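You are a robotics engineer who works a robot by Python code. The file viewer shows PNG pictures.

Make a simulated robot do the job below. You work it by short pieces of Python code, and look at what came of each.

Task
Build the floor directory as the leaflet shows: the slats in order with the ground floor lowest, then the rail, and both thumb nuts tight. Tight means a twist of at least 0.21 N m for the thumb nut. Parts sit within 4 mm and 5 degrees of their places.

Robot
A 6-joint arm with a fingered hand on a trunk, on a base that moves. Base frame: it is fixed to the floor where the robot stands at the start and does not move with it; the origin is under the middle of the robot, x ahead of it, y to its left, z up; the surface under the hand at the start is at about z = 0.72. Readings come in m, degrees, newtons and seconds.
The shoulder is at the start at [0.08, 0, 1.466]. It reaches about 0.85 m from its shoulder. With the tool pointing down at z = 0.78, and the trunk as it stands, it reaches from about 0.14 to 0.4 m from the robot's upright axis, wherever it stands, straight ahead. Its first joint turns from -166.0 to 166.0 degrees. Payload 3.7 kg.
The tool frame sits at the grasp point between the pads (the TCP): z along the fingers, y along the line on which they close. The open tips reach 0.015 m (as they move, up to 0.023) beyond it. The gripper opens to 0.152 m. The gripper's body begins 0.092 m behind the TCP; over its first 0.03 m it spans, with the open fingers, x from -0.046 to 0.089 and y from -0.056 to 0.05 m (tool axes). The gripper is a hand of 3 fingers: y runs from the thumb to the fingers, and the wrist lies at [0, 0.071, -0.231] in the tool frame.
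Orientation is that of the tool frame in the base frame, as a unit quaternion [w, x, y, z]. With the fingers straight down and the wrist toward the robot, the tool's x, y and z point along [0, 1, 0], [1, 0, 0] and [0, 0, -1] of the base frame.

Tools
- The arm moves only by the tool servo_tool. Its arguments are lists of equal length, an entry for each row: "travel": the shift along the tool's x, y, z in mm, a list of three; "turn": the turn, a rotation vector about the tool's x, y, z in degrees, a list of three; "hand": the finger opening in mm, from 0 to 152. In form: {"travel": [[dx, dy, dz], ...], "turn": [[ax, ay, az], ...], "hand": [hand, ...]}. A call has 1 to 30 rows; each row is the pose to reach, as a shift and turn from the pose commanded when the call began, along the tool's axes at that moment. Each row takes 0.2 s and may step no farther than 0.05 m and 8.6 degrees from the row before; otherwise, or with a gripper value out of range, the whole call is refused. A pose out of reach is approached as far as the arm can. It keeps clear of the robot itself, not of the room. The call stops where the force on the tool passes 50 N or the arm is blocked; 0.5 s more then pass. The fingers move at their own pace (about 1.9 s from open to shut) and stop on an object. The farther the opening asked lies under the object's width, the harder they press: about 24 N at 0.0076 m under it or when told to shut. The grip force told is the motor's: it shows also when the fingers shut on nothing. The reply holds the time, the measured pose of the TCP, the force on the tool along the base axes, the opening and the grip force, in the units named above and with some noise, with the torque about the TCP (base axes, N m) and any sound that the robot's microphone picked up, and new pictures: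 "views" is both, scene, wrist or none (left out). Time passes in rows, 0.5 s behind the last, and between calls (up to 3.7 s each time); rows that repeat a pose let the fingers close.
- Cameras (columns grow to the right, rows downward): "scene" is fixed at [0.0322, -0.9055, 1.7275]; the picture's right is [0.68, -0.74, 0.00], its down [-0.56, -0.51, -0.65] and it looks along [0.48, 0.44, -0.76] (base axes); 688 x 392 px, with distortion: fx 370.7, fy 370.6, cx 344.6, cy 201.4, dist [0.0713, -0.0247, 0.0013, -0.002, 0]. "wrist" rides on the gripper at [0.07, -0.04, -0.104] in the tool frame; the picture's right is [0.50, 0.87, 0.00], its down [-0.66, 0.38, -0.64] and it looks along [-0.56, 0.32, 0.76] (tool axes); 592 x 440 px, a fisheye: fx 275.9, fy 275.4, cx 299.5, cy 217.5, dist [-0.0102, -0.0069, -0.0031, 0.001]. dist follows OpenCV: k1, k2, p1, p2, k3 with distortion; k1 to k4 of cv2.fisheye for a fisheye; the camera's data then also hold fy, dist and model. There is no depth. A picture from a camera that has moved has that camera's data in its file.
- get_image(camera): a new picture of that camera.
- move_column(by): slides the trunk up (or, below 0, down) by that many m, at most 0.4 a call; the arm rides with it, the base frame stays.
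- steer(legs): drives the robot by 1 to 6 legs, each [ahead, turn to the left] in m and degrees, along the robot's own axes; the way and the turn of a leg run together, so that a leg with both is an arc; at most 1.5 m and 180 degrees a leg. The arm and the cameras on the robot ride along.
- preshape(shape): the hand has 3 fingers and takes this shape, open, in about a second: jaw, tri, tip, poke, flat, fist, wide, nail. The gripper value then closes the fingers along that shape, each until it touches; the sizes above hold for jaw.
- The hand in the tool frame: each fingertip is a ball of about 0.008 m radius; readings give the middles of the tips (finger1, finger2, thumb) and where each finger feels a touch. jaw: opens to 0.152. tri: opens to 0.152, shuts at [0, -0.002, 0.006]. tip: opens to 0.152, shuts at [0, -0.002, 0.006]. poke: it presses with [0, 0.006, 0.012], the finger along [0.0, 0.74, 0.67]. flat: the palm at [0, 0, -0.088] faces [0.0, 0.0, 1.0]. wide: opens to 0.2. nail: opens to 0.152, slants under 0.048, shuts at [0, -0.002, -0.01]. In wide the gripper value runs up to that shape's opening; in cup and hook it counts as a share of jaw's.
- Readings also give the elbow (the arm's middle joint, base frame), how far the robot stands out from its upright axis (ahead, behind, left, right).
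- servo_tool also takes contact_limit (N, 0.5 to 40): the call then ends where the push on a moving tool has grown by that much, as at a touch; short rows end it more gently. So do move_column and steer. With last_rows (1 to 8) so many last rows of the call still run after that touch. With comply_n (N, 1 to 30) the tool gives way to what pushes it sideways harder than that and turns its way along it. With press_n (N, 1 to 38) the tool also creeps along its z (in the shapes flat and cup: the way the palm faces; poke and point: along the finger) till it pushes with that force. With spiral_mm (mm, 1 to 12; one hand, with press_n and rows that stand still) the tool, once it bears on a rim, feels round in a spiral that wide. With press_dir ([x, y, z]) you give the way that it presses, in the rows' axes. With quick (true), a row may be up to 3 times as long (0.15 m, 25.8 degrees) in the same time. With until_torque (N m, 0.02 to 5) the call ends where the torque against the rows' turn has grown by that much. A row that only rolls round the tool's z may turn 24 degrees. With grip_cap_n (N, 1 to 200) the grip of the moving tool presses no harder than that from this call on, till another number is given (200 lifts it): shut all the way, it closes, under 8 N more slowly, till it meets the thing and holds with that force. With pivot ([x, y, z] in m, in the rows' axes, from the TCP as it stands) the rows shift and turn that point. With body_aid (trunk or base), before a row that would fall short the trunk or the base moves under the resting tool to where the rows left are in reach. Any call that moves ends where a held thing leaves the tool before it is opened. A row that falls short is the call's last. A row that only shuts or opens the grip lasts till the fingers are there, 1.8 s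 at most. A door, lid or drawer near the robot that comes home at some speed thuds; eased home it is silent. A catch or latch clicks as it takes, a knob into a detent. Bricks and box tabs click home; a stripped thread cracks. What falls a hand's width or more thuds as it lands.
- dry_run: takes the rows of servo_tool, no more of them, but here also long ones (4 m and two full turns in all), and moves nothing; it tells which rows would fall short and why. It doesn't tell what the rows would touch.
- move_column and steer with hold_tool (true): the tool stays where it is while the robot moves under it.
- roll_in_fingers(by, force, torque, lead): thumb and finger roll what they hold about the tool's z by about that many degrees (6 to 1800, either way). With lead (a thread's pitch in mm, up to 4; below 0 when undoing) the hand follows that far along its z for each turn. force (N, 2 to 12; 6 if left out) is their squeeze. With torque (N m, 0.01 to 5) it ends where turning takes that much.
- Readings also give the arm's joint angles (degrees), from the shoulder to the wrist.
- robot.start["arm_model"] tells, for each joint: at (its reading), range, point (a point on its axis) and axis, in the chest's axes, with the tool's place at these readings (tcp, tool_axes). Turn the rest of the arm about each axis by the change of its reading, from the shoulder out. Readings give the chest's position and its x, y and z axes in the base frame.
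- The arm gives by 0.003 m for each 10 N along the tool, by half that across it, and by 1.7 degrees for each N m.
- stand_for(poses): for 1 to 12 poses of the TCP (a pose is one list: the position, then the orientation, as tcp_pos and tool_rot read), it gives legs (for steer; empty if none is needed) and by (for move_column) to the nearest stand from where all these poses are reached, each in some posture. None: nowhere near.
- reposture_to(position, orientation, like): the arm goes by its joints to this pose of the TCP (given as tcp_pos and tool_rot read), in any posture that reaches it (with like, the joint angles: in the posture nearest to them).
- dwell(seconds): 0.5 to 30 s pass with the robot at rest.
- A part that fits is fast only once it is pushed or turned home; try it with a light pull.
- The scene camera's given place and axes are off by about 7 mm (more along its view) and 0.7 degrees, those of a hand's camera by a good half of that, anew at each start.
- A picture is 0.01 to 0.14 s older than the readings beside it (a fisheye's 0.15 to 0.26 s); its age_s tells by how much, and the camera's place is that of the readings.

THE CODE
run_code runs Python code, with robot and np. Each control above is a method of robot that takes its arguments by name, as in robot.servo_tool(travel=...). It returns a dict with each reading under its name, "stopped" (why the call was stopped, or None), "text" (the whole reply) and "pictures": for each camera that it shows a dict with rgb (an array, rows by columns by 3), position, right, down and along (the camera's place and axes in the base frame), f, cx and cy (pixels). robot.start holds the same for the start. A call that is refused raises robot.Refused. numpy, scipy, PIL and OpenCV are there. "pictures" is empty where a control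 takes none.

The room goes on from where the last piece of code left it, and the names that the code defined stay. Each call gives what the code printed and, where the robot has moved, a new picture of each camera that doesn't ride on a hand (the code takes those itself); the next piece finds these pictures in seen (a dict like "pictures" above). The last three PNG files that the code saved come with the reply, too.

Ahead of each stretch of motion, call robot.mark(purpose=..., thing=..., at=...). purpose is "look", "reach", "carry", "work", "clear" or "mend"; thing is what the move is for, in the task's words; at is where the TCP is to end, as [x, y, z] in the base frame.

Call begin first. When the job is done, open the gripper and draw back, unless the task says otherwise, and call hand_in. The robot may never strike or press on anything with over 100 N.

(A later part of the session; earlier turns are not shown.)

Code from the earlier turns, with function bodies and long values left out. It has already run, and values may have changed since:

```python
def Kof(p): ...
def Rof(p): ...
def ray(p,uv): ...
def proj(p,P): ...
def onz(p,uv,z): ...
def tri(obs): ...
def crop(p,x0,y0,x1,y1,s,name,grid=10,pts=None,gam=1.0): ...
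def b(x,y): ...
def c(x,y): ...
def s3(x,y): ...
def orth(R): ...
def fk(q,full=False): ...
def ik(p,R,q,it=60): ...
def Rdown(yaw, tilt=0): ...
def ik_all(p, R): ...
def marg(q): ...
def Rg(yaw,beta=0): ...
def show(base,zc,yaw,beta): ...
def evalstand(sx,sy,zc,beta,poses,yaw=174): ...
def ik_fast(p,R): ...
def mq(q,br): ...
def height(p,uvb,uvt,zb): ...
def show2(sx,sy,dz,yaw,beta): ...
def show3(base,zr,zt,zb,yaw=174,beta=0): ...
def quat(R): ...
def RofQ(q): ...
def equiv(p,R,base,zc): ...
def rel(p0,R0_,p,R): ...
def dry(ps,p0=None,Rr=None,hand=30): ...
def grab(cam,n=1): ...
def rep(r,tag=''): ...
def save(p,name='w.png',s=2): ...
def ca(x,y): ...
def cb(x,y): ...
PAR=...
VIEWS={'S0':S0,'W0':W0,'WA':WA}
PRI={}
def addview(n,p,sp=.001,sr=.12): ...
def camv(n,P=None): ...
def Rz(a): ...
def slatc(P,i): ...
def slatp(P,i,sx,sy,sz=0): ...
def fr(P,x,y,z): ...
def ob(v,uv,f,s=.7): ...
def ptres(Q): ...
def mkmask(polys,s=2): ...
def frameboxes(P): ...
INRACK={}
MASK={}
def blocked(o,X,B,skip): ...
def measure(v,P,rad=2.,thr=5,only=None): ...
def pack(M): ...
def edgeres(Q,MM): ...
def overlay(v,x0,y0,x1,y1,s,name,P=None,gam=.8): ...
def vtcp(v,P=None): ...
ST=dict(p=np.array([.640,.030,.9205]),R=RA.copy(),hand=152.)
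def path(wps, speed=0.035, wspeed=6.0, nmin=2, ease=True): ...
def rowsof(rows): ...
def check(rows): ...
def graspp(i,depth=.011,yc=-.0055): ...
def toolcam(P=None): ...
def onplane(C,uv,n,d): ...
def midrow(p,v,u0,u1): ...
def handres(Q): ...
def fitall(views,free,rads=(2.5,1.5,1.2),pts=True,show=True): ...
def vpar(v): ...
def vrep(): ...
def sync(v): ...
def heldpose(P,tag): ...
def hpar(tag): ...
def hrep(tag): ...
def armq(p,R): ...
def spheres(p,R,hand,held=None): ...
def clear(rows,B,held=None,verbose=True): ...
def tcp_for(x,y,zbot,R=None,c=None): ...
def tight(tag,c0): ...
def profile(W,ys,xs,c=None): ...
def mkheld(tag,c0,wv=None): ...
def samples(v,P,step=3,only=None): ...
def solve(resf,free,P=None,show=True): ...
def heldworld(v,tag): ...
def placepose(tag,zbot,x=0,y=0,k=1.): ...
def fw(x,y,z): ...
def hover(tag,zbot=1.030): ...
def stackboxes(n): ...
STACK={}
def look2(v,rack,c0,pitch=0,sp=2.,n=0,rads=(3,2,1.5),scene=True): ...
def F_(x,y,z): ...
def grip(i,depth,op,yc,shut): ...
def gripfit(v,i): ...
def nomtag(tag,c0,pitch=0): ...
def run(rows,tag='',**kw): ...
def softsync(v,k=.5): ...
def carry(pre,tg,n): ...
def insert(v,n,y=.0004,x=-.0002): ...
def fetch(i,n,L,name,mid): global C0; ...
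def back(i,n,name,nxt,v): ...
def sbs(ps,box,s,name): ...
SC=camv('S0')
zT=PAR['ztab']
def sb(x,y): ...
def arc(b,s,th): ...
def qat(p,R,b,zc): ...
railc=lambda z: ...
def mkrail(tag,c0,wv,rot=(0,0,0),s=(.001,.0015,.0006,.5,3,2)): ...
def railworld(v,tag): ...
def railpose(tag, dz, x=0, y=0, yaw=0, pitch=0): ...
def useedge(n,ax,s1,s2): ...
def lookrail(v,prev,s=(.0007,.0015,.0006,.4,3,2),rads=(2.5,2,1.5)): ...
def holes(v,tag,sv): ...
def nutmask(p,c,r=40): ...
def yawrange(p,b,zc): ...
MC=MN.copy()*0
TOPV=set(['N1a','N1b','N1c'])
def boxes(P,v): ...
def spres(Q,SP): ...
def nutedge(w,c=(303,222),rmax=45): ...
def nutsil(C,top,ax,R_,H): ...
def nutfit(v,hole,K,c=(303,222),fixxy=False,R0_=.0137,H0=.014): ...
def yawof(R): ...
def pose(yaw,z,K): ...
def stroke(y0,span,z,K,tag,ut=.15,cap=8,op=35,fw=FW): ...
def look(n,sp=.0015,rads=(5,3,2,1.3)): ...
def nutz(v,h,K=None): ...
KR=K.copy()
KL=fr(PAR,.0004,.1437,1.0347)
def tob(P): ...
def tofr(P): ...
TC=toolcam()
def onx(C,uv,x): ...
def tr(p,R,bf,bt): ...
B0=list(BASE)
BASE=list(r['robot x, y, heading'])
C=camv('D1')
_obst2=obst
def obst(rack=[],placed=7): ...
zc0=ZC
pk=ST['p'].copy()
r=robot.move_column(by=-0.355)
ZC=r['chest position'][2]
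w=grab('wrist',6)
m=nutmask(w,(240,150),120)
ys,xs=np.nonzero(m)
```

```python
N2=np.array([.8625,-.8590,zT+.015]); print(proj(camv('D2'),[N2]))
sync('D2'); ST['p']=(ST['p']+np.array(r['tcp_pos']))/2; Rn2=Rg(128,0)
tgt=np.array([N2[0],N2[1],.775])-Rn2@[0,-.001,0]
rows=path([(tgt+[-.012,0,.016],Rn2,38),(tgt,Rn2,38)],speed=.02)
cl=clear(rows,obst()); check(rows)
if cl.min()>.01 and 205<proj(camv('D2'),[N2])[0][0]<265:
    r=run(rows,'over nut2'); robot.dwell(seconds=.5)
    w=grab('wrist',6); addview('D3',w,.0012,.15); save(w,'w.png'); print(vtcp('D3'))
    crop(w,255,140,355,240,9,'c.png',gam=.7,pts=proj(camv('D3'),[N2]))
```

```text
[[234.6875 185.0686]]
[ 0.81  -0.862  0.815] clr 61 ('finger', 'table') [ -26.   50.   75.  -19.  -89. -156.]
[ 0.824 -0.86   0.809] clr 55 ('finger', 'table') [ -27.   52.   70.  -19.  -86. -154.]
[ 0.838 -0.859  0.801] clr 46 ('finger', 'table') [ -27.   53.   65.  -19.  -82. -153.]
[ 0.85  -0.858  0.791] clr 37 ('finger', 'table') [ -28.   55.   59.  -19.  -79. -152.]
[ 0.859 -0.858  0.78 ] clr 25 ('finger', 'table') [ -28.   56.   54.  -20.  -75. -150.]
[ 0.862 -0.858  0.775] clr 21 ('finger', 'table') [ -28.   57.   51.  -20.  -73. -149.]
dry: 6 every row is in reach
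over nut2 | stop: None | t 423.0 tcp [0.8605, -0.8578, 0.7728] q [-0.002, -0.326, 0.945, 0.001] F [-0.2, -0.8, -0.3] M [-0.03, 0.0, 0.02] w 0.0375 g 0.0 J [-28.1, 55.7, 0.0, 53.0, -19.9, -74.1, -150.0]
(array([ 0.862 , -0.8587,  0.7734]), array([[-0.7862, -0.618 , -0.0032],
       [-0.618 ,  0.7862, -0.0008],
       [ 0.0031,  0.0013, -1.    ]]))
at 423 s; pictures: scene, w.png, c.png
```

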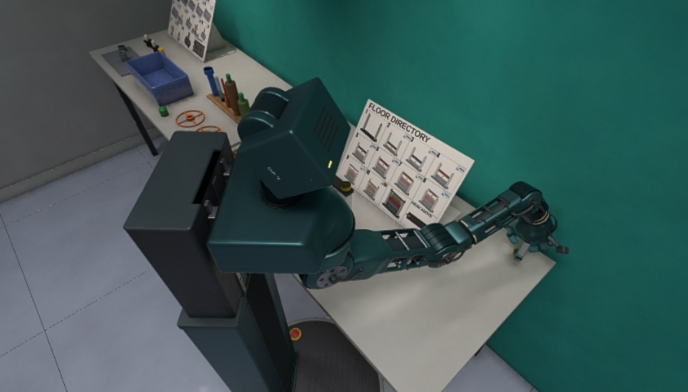

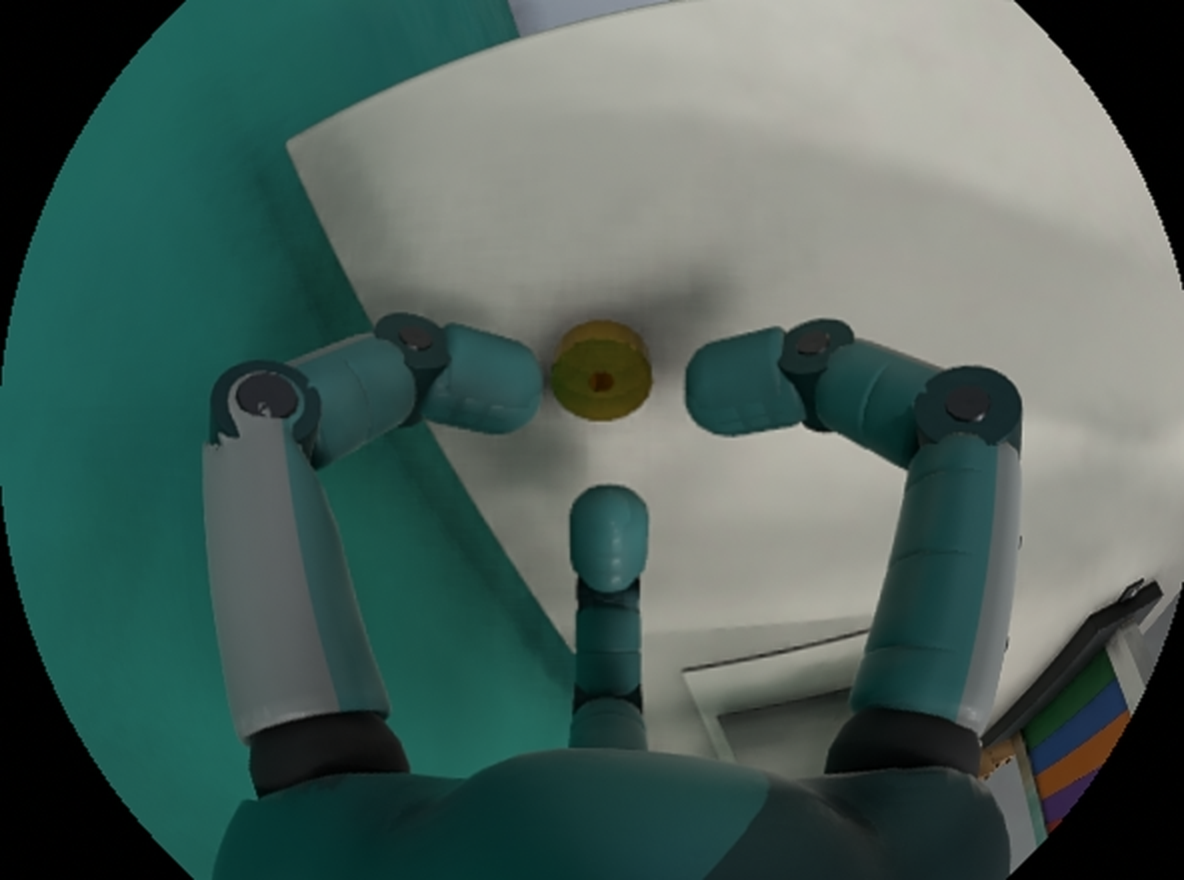

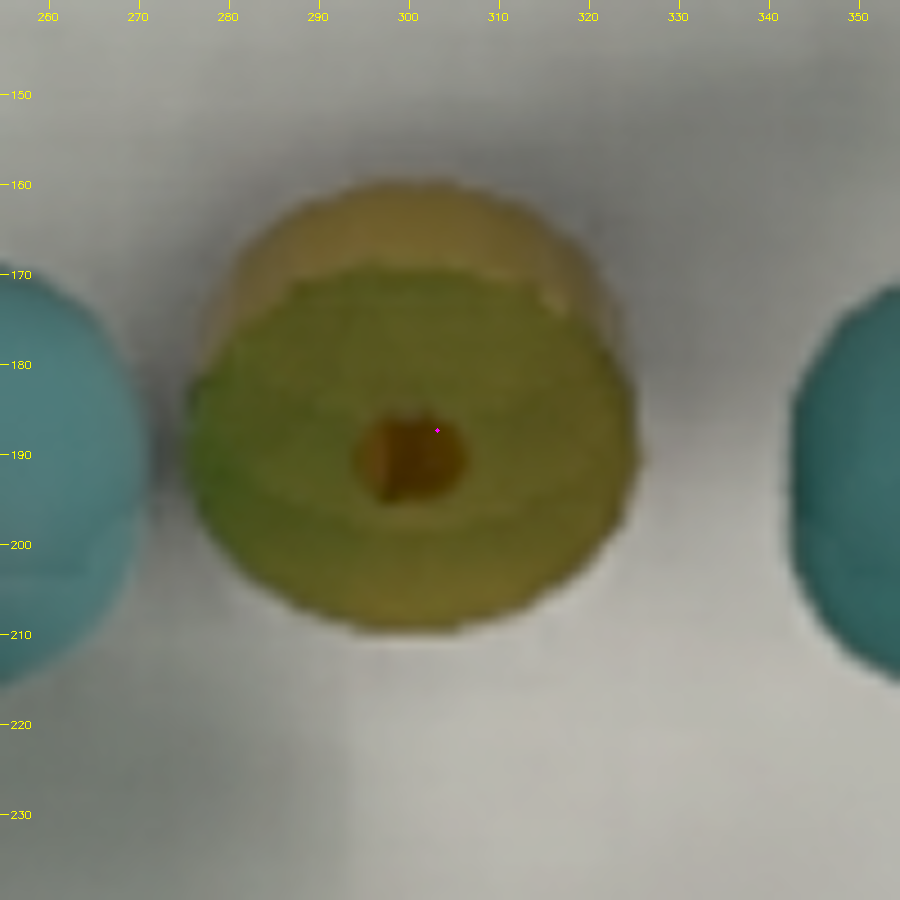

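```python
C=camv('D3'); Nn=onz(C,[[300.4,190.6]],zT+.015)[0]; e=onz(C,[[275.4,190],[325.8,190],[300.4,169.5],[300.4,209.8]],zT+.015); print(Nn,np.linalg.norm(e[0]-e[1]),np.linalg.norm(e[2]-e[3]))
p,R=vtcp('D3'); d=Nn-(p+Rn2@[-.0003,-.001,0]); d[2]=0; print(d, ST['p']-p)
tgt=ST['p']+d*.75; tgt[2]=ST['p'][2]-(p[2]-.7400)
rows=path([(tgt+[0,0,.02],Rn2,38),(tgt,Rn2,38)],speed=.008)
r=run(rows,'round nut2',contact_limit=3)
w=grab('wrist',6); addview('D4',w,.0012,.15); print(vtcp('D4')[0],r.get('touch'))
crop(w,245,160,365,280,8,'c.png',gam=.7,pts=[(303,228.6)])
```

```text
[ 0.8646 -0.8575  0.7542] 0.027378731357968172 0.02669414428897993
[0.0017 0.0017 0.    ] [-0.0001  0.0005  0.0016]
round nut2 | stop: None | t 425.3 tcp [0.8624, -0.8548, 0.7409] q [-0.001, -0.326, 0.945, 0.001] F [0.1, 0.6, 0.1] M [-0.02, 0.0, -0.01] w 0.0375 g 0.1 J [-28.4, 54.5, 0.0, 48.7, -20.7, -69.0, -147.7]
[ 0.8632 -0.8559  0.7423] None
at 425 s; pictures: scene, c.png
```

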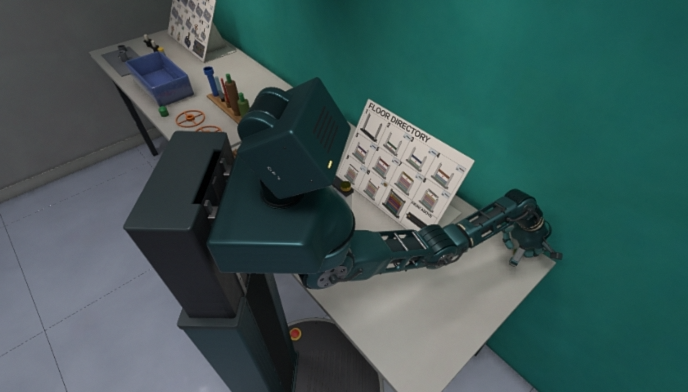

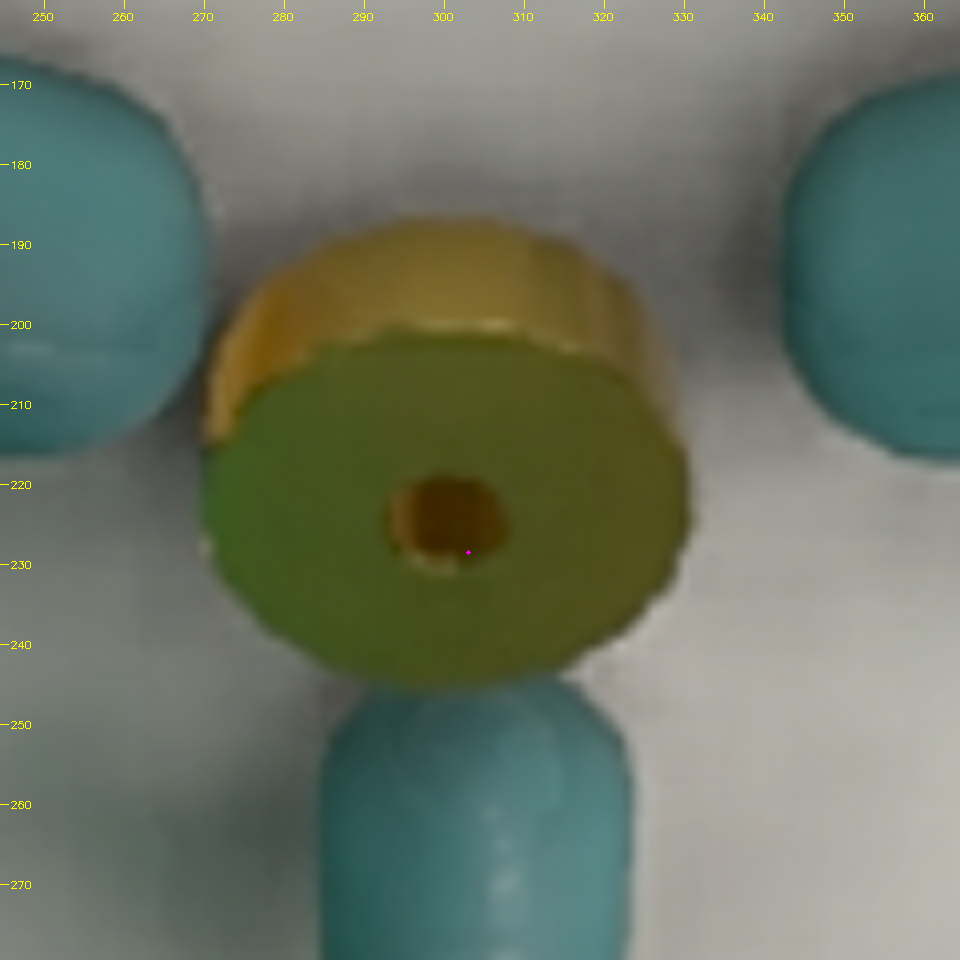

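```python
p,R=vtcp('D4'); Nn=onz(camv('D4'),[[300.4,224.5]],zT+.015)[0]; d=Nn-(p+Rn2@[-.0003,-.001,0]); d[2]=0; print(d)
tgt=ST['p']+d*.4+[0,0,-.0026]
r=run([(ST['p']+(tgt-ST['p'])*.6,Rn2,38),(tgt,Rn2,38),(tgt,Rn2,0),(tgt,Rn2,0)],'pinch nut2',grip_cap_n=8); print(r.get('touch'),r['fingertips'],r.get('mean force'))
w=grab('wrist',6); addview('D5',w,.0012,.15); print(vtcp('D5')[0])
crop(w,245,160,365,280,8,'c.png',gam=.7,pts=[(303,228.6)])
```

```text
[ 0.0006 -0.0012  0.    ]
pinch nut2 | stop: None | t 426.7 tcp [0.8619, -0.8569, 0.739] q [-0.001, -0.326, 0.945, 0.001] F [-1.1, -0.3, 1.8] M [0.03, -0.03, 0.01] w 0.0252 g 5.8 J [-28.2, 54.5, 0.0, 48.2, -20.7, -68.3, -147.6]
[[0.0128, 0.0071, -0.007], [-0.0151, 0.0084, -0.0047], None] [[0.0161, 0.0098, -0.0108], [-0.0163, 0.0104, -0.0104], [0.0001, -0.0219, -0.0091]] [0.62, 0.05, 2.21]
[ 0.8621 -0.8568  0.7392]
at 427 s; pictures: scene, c.png
```

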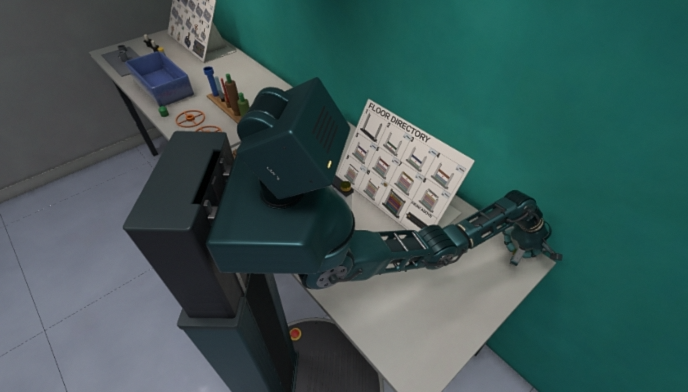

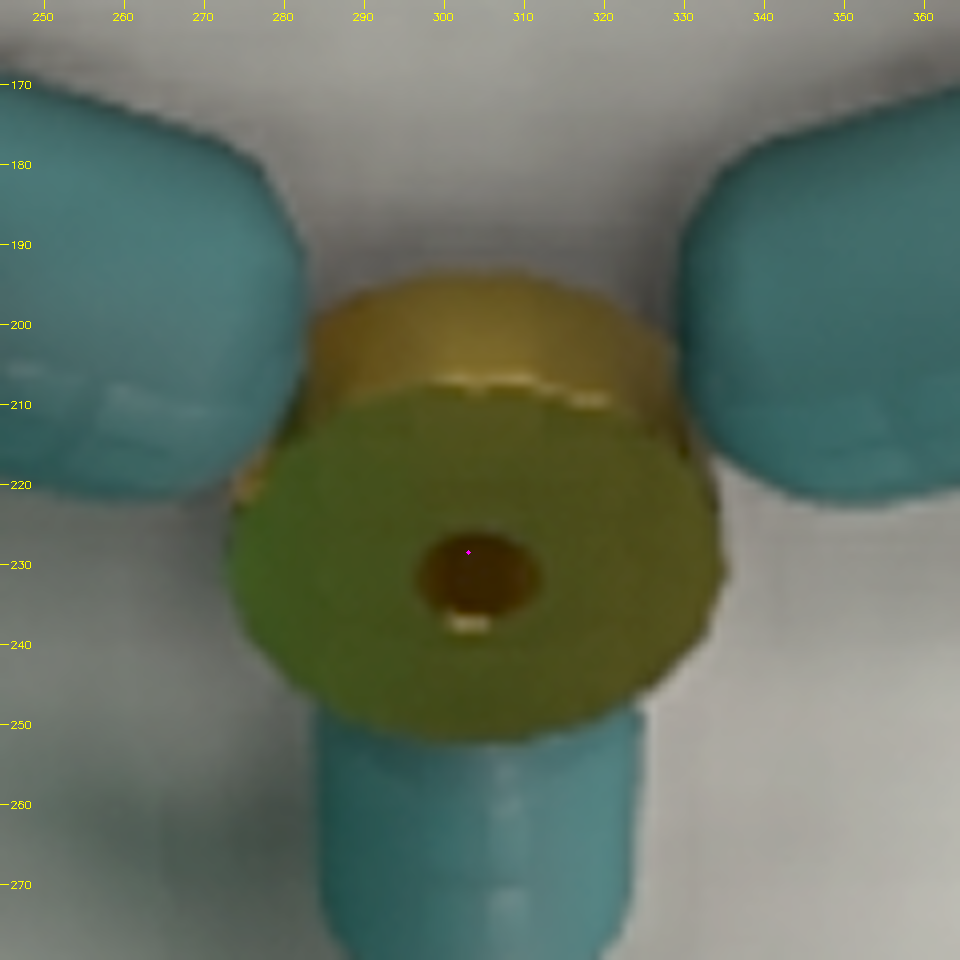

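```python
robot.mark(purpose='carry',thing='second thumb nut',at=[round(float(KL[0]),4),round(float(KL[1]),4),1.03])
p0=ST['p'].copy()
r=run([(p0+[0,0,.001],Rn2,0),(p0+[0,0,.001],Rn2,0)],'firm nut2',grip_cap_n=8); print(r.get('touch'),r['fingertips'],r.get('mean force'))
w=grab('wrist',6); addview('D6',w,.0012,.15); print(vtcp('D6')[0])
crop(w,245,160,365,280,8,'c.png',gam=.7,pts=[(303,228.6)])
```

```text
firm nut2 | stop: None | t 427.2 tcp [0.8606, -0.8562, 0.739] q [-0.001, -0.326, 0.945, 0.001] F [0.7, -0.7, 0.7] M [-0.01, -0.03, 0.01] w 0.0244 g 8.3 J [-28.3, 54.5, 0.0, 48.1, -20.7, -68.3, -147.6]
[[0.0109, 0.0067, -0.0114], [-0.0116, 0.0063, -0.0104], [-0.0012, -0.0149, -0.0097]] [[0.0166, 0.0096, -0.0106], [-0.017, 0.0099, -0.0105], [0.0004, -0.0201, -0.0107]] None
[ 0.8631 -0.8573  0.7377]
at 427 s; pictures: scene, c.png
```

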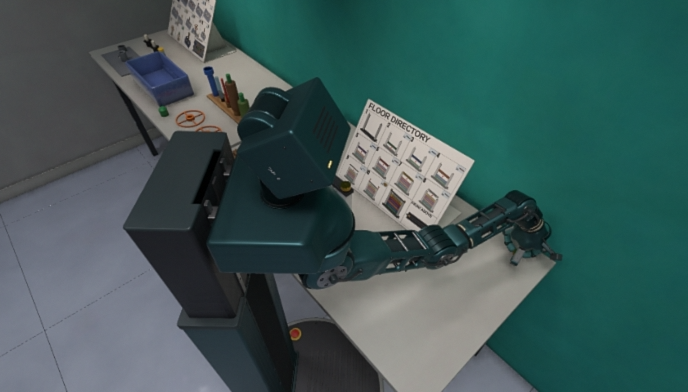

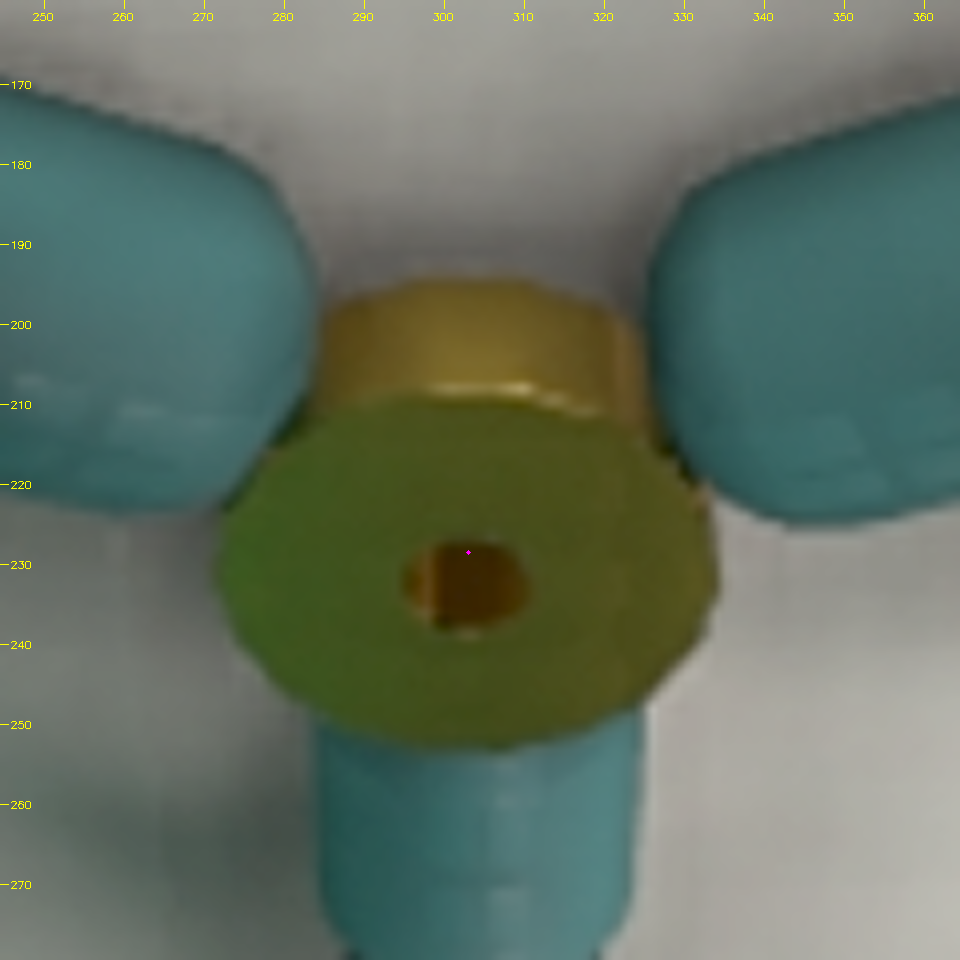

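```python
p0=ST['p'].copy()
rows=[(p0+[dx,-dx*.3,dz],Rn2,0) for dx,dz in((0,.004),(0,.011),(0,.019),(-.004,.027),(-.013,.034),(-.028,.04),(-.046,.044),(-.056,.045))]
print(clear(rows,obst(),verbose=False).round(3))
r=run(rows,'lift nut2'); print(r.get('touch'))
if r['stopped'] is None and r['gripper_width']>.02 and all(t is not None for t in r['touch']):
    zc0=ZC; pk=ST['p'].copy(); out=[]
    for dz in np.arange(0,.37,.06):
        ZC=zc0+dz; ST['p']=pk+[0,0,dz]; out.append(clear([(ST['p'],Rn2,24)],obst(),verbose=False)[0])
    ZC=zc0; ST['p']=pk; print(np.round(out,3))
    if min(out)>.02:
        r=robot.move_column(by=.358); rep(r,'column up'); print(r['chest position'],r['trunk travel left (down, up)'],r.get('touch'))
        ST['p']=pk+[0,0,.358]; ZC=r['chest position'][2]
w=grab('wrist',3); save(w,'w.png'); print(ST['p'])
```

```text
[-0.009 -0.007  0.001  0.009  0.016  0.023  0.028  0.03 ]
lift nut2 | stop: None | t 429.3 tcp [0.8062, -0.8398, 0.784] q [-0.001, -0.327, 0.945, 0.001] F [0.6, -0.8, -0.7] M [0.0, 0.01, -0.03] w 0.0243 g 7.8 J [-27.8, 44.8, 0.0, 78.9, -18.9, -88.0, -155.3]
[[0.0109, 0.0067, -0.0112], [-0.012, 0.0058, -0.0106], [-0.0006, -0.0146, -0.0114]]
[0.031 0.068 0.073 0.087 0.087 0.087 0.087]
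column up | stop: None | t 434.4 tcp [0.8065, -0.8395, 1.1407] q [-0.001, -0.326, 0.945, 0.001] F [0.1, -0.4, -0.9] M [0.0, -0.01, -0.01] w 0.0246 g 7.9 J [-27.8, 45.1, 0.0, 78.6, -18.9, -88.2, -155.3]
[0.2441, -0.5372, 1.4708] [-0.834, 0.006] [[0.0112, 0.0071, -0.0107], [-0.0108, 0.0059, -0.0106], [-0.0004, -0.0132, -0.0105]]
[ 0.8075 -0.8406  1.143 ]
at 434 s; pictures: scene, w.png
```

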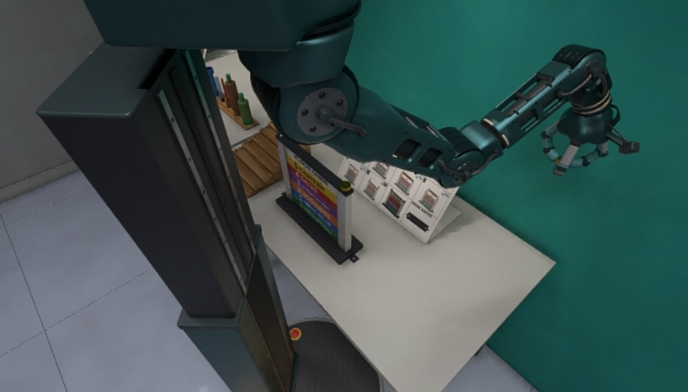

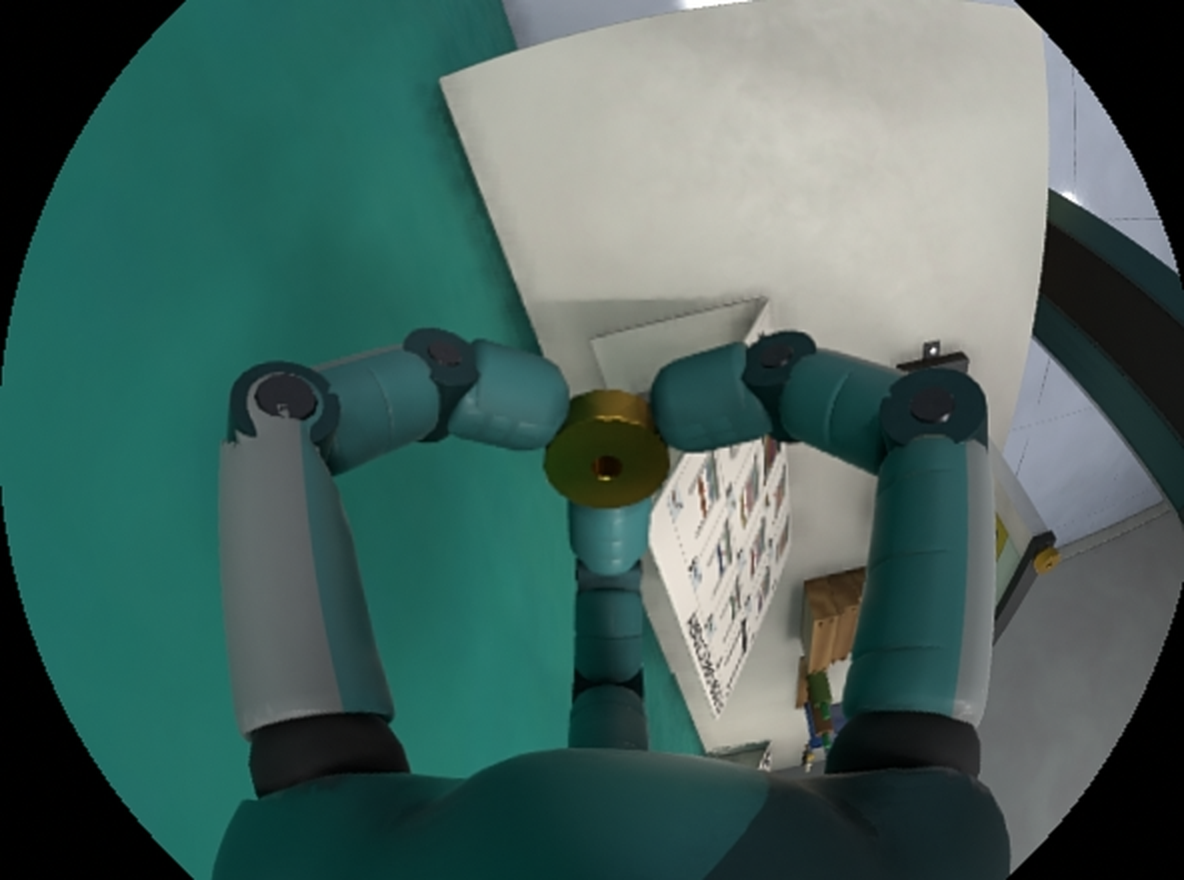

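```python
ST['p']=(ST['p']+np.array(r['tcp_pos']))/2
Y0=-138; Rs2=Rg(Y0,0); NO=np.array([-.0003,-.0007,0])
tgt=KL+[0,0,.027]-Rs2@NO
rows=path([(np.array([.79,-.62,1.125]),Rg(160,0),0),(np.array([.715,-.36,1.108]),Rg(195,0),0),(np.array([.60,-.215,1.092]),Rg(217,0),0),(tgt+[.006,-.004,.013],Rs2,0),(tgt,Rs2,0)],speed=.04,wspeed=7)
cl=clear(rows,obst()); check(rows)
print(robot.dry_run(**rowsof([rows[8],rows[14],rows[-1]]+[(*pose(y,1.0245,KL),0) for y in(-135,-160,180,160,145,140,135)]))['text'])
print([ (y,qat([*KL[:2],1.0245],Rg(y,0),BASE,ZC)) for y in(-135,-138,140,137,135)],qat(tgt,Rs2,BASE,ZC))
```

```text
[ 0.807 -0.827  1.141] clr 89 ('palm', 'wall') [ -29.   45.   80.  -19.  -88. -156.]
[ 0.806 -0.792  1.138] clr 92 ('palm', 'wall') [ -32.   42.   85.  -18.  -90. -158.]
[ 0.804 -0.753  1.135] clr 98 ('palm', 'wall') [ -36.   39.   89.  -16.  -92. -160.]
[ 0.8   -0.715  1.132] clr 105 ('palm', 'wall') [ -40.   37.   93.  -15.  -93. -162.]
[ 0.797 -0.677  1.129] clr 89 ('finger', 'leaf') [ -44.   35.   96.  -14.  -94. -163.]
[ 0.792 -0.639  1.126] clr 81 ('finger', 'leaf') [ -48.   34.   99.  -13.  -94. -164.]
[ 0.788 -0.602  1.124] clr 79 ('finger', 'leaf') [ -52.   32.  101.  -13.  -95. -165.]
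[ 0.781 -0.563  1.121] clr 76 ('finger', 'leaf') [ -56.   31.  102.  -12.  -95. -166.]
[ 0.772 -0.525  1.119] clr 74 ('finger', 'leaf') [ -61.   31.  103.  -12.  -95. -166.]
[ 0.762 -0.487  1.117] clr 72 ('finger', 'leaf') [ -65.   30.  103.  -12.  -95. -166.]
[ 0.75  -0.45   1.114] clr 69 ('finger', 'leaf') [ -70.   30.  104.  -12.  -95. -167.]
[ 0.737 -0.414  1.112] clr 67 ('finger', 'leaf') [ -74.   29.  103.  -11.  -94. -167.]
[ 0.723 -0.379  1.11 ] clr 65 ('finger', 'leaf') [ -79.   29.  103.  -11.  -93. -167.]
[ 0.708 -0.346  1.107] clr 64 ('finger', 'leaf') [ -83.   30.  102.  -11.  -92. -167.]
[ 0.688 -0.313  1.104] clr 67 ('finger', 'leaf') [ -87.   29.  101.  -11.  -92. -167.]
[ 0.664 -0.282  1.102] clr 78 ('finger', 'leaf') [ -92.   29.  101.  -11.  -91. -167.]
[ 0.638 -0.253  1.099] clr 91 ('finger', 'toprail') [ -97.   29.  100.  -11.  -91. -167.]
[ 0.611 -0.225  1.094] clr 68 ('finger', 'toprail') [-101.   29.   99.  -11.  -90. -167.]
[ 0.582 -0.2    1.087] clr 45 ('finger', 'studL') [-106.   29.   98.  -11.  -88. -166.]
[ 0.557 -0.181  1.073] clr 25 ('finger', 'studL') [-109.   28.   96.  -12.  -86. -165.]
[ 0.552 -0.178  1.062] clr 14 ('finger', 'studL') [-110.   27.   95.  -12.  -84. -164.]
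dry: 21 every row is in reach
every row is in reach
fingertips at the last pose, as now bent (base frame): [[0.532, -0.181, 1.036], [0.556, -0.159, 1.036], [0.565, -0.191, 1.036]]
[(-135, array([-110.,   25.,   90.,  -10.,  -76., -166.])), (-138, array([-110.,   25.,   90.,  -12.,  -77., -162.])), (140, array([-115.,   40.,   62.,  -41., -110.,  -86.])), (137, array([-115.,   41.,   61.,  -41., -111.,  -83.])), (135, array([-115.,   42.,   59.,  -40., -112.,  -81.]))] [-110.   27.   95.  -12.  -84. -164.]
at 434 s; pictures: scene
```

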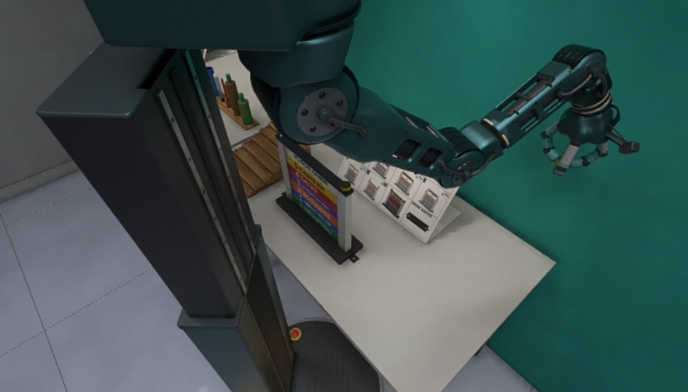

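```python
r=run(rows,'over studL'); print(r.get('touch'))
robot.dwell(seconds=.5)
K=KL.copy()
w=grab('wrist',6); addview('M1',w,.004,.3); MASK['M1']=MC; STACK['M1']=7; INRACK['M1']=[]; TOPV.add('M1'); save(w,'w.png')
print(vtcp('M1')[0],ST['p'])
crop(w,255,130,355,260,8,'c.png',gam=.7,pts=proj(camv('M1'),[KL,KL-[0,0,.011]]))
```

```text
over studL | stop: None | t 439.1 tcp [0.5519, -0.1791, 1.0634] q [-0.001, 0.913, -0.408, 0.0] F [-0.3, -0.4, -0.5] M [-0.03, -0.02, -0.03] w 0.0236 g 8.0 J [-110.7, 27.1, 0.0, 95.3, -12.5, -84.1, -163.5]
[[0.0108, 0.0075, -0.0112], [-0.0108, 0.0058, -0.0111], [-0.0004, -0.0151, -0.0113]]
[ 0.5542 -0.1781  1.0638] [ 0.5519 -0.178   1.0617]
at 440 s; pictures: scene, w.png, c.png
```

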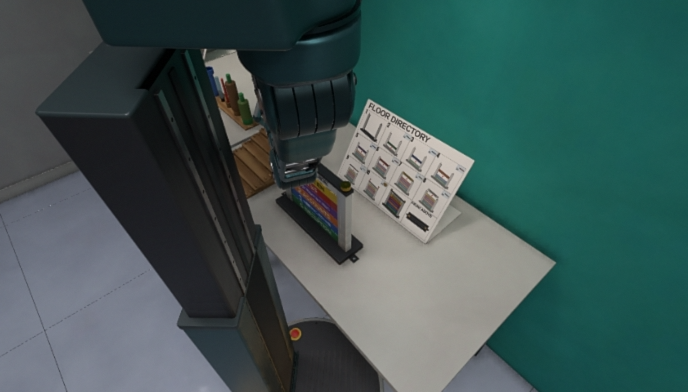

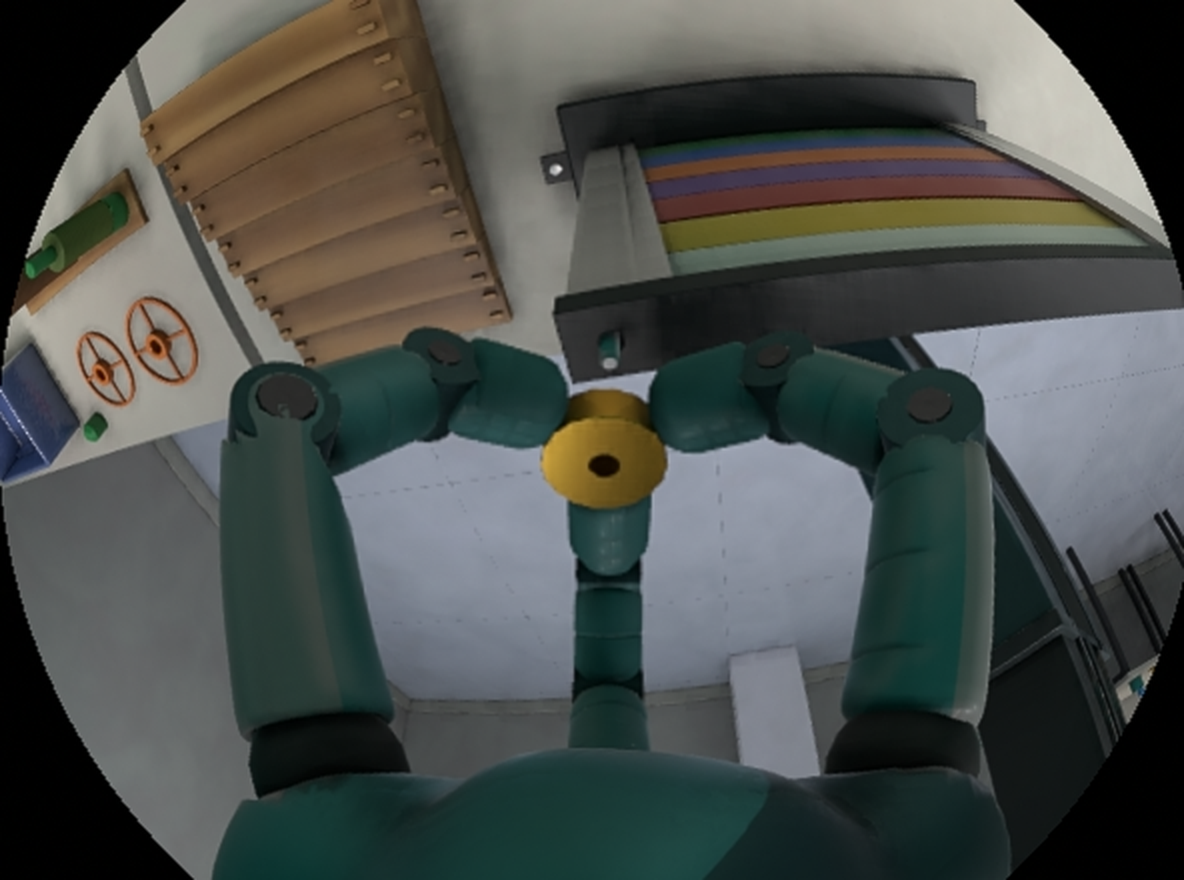

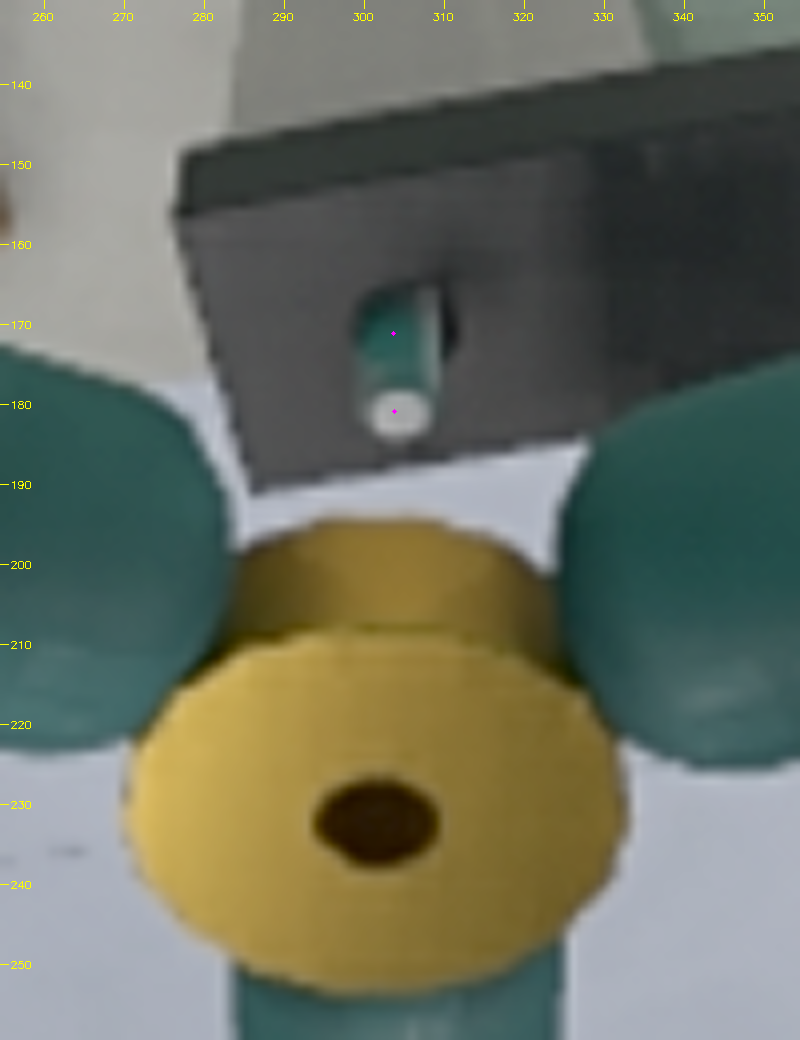

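```python
for z in(-.0155,-.016,-.0165,-.017):
    e=onz(TC,[[270,231],[333,231],[301.6,208.3],[301.6,254]],z); print(z,onz(TC,[[301.6,232.2]],z).round(4),np.linalg.norm(e[0]-e[1]).round(4),np.linalg.norm(e[2]-e[3]).round(4))
PAR.update(lx=.0004,ly=.1437); PRI.update(lx=(.0004,.0007),ly=(.1437,.0007))
SPL=[('M1','tip',(304.4,181.2)),('M1','base',(304.6,170.6))]
def splres(Q,SP): return np.concatenate([(proj(camv(v,Q),fr(Q,Q['lx'],Q['ly'],Q['kz'] if k=='tip' else Q['zt']+Q['tt']))[0]-uv)/.4 for v,k,uv in SP])
def fitL(vs):
    for rad in(4,3,2,1.3,1.3):
        MM={v:pack(measure(v,PAR,rad=rad)) for v in vs}
        solve(lambda Q:np.r_[edgeres(Q,MM),splres(Q,SPL)],sum([vpar(v) for v in vs],[])+['lx','ly'],show=rad<2)
    print(splres(PAR,SPL).round(1)*.4); return fr(PAR,PAR['lx'],PAR['ly'],PAR['kz'])
K=fitL(['M1']); p,R=vtcp('M1'); NO=np.array([-.0005,-.0008,0]); print(K,p,R[:,2],'stud-nut',((K-p-R@NO)*1000).round(1))
overlay('M1',260,20,590,250,4,'c.png')
```

```text
-0.0155 [[-0.0009 -0.0012 -0.0155]] 0.0278 0.0279
-0.016 [[-0.0005 -0.0014 -0.016 ]] 0.0277 0.0277
-0.0165 [[-0.0001 -0.0017 -0.0165]] 0.0275 0.0276
-0.017 [[ 0.0003 -0.0019 -0.017 ]] 0.0273 0.0274
rms 0.53 589 lx 0.0006±0.0002; ly 0.1431±0.0002
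rms 0.49 583 lx 0.0006±0.0002; ly 0.1430±0.0002
[ 0.12 -0.24 -0.32  0.48]
[ 0.5523 -0.1781  1.0347] [ 0.5535 -0.1782  1.0623] [ 0.     -0.0007 -1.    ] stud-nut [ -1.5  -0.8 -27.6]
at 440 s; pictures: c.png
```

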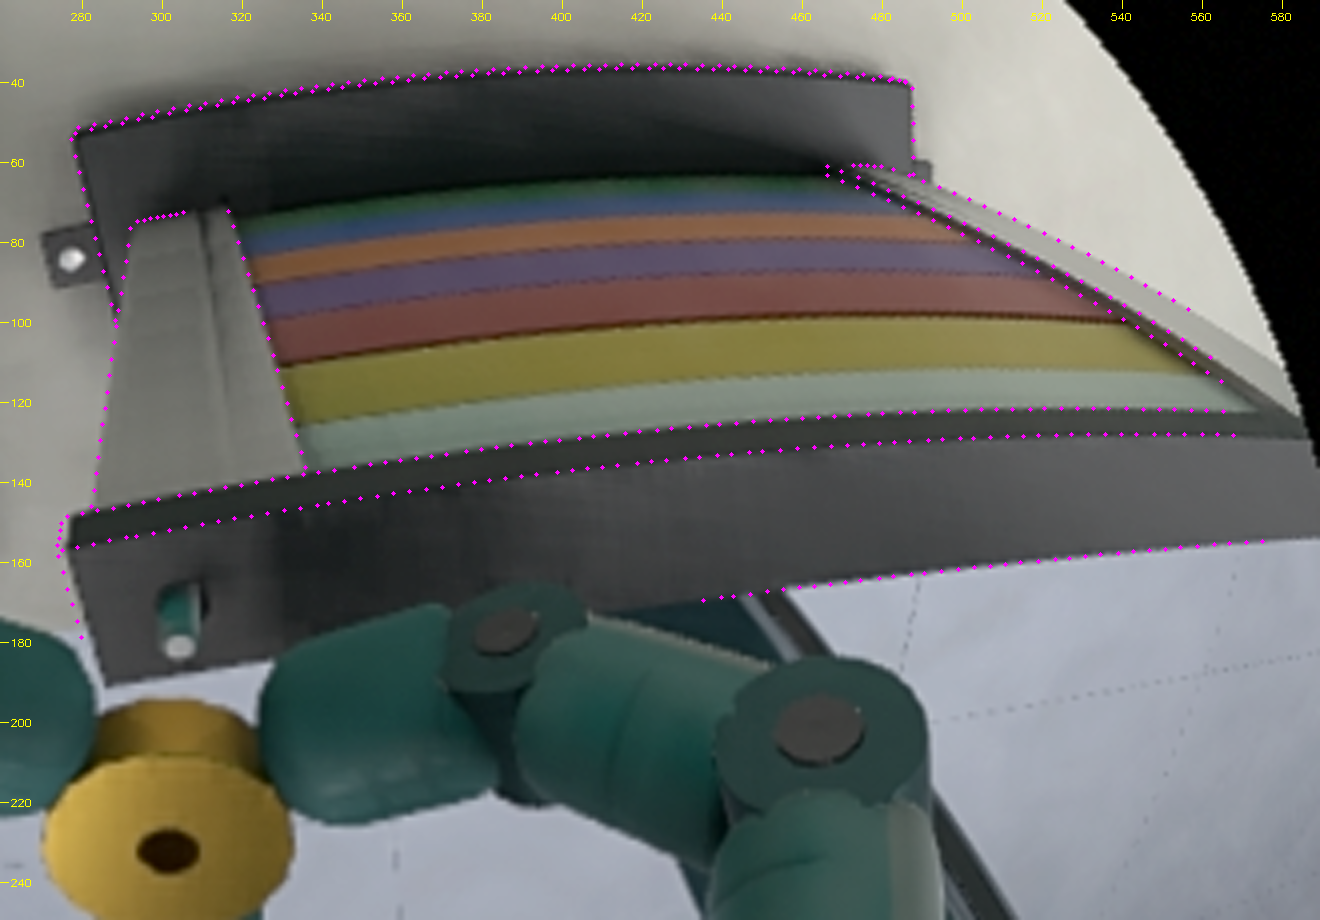

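```python
NO=np.array([-.0005,-.0013,0]); d=K-p-R@NO; print(d)
tgt=ST['p']+[d[0]*.8,d[1]*.8,-.0245]
rows=path([(tgt+[0,0,.009],Rs2,0),(tgt,Rs2,0)],speed=.007)
r=run(rows,'down to studL',contact_limit=3); print(r.get('touch'))
robot.dwell(seconds=.5)
PAR['tl']=.158; PAR['ty']=-.0005
w=grab('wrist',6); addview('M2',w,.003,.25); MASK['M2']=MC; STACK['M2']=7; INRACK['M2']=[]; TOPV.add('M2')
K=fitL(['M1','M2']); p,R=vtcp('M2'); print(K,p,R[:,2],'stud-nut',((K-p-R@NO)*1000).round(1),ST['p'])
crop(w,255,140,355,260,9,'c.png',gam=.7,pts=proj(camv('M2'),[K,K-[0,0,.011]]))
```

```text
[-0.0018 -0.0011 -0.0276]
down to studL | stop: None | t 441.3 tcp [0.5505, -0.1777, 1.0382] q [-0.001, 0.913, -0.408, 0.0] F [0.2, -0.4, -0.6] M [-0.02, 0.02, -0.02] w 0.0236 g 7.9 J [-111.0, 25.1, 0.0, 92.9, -12.8, -79.8, -162.2]
[[0.0108, 0.0071, -0.0119], [-0.0112, 0.0063, -0.01], [-0.0012, -0.0147, -0.0121]]
rms 0.49 1166 lx 0.0006±0.0002; ly 0.1431±0.0002
rms 0.49 1166 lx 0.0006±0.0002; ly 0.1431±0.0002
[ 0.12 -0.24 -0.28  0.48]
[ 0.5523 -0.178   1.0347] [ 0.5499 -0.179   1.037 ] [ 0.0004 -0.0006 -1.    ] stud-nut [ 1.8 -0.2 -2.3] [ 0.5504 -0.1789  1.0372]
at 442 s; pictures: scene, c.png
```

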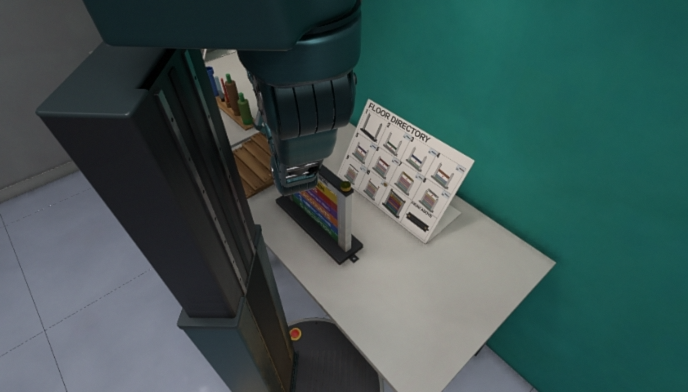

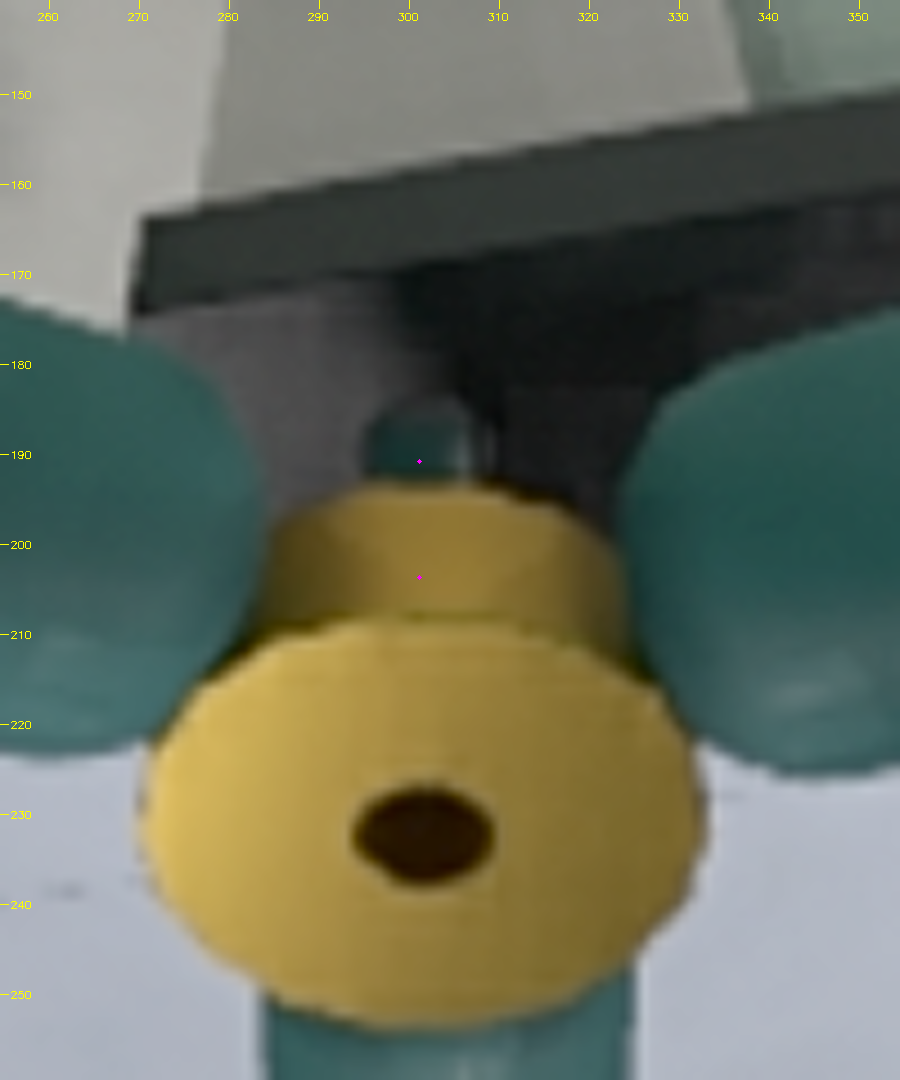

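```python
p0=ST['p'].copy(); d=np.array([.0008,-.0001,0])
rows=[(p0+d*k+[0,0,-dz],Rs2,0) for k,dz in((1,.0008),(1,.002),(1,.0035),(1,.005),(1,.0064),(1,.0078),(1,.009),(1,.0102),(1,.0114),(1,.0125))]
r=run(rows,'set nut2',contact_limit=3); print(r.get('touch'),r['fingertips'])
w=look('M3',.002); p,R=vtcp('M3'); print('stud-nut',((K-p-R@NO)*1000).round(1))
crop(w,255,140,355,260,9,'c.png',gam=.7,pts=[(301.6,232.2)])
```

```text
set nut2 | stop: None | t 444.3 tcp [0.5504, -0.178, 1.0261] q [-0.002, 0.913, -0.408, 0.001] F [-1.0, -0.2, 2.1] M [0.0, 0.0, 0.0] w 0.0246 g 7.6 J [-111.0, 24.5, 0.0, 91.1, -12.9, -77.5, -161.7]
[[0.0111, 0.007, -0.0112], [-0.0115, 0.0063, -0.0109], [-0.0009, -0.0152, -0.0112]] [[0.0168, 0.0085, -0.0107], [-0.0162, 0.0091, -0.0115], [-0.0002, -0.022, -0.0105]]
rms 0.5 539 
M3 [ 0.5503 -0.179   1.0252] [ 0.0012  0.0011 -1.    ] stud-tcp [2.  1.1 9.5]
stud-nut [ 1.4 -0.2  9.4]
at 444 s; pictures: scene, c.png
```

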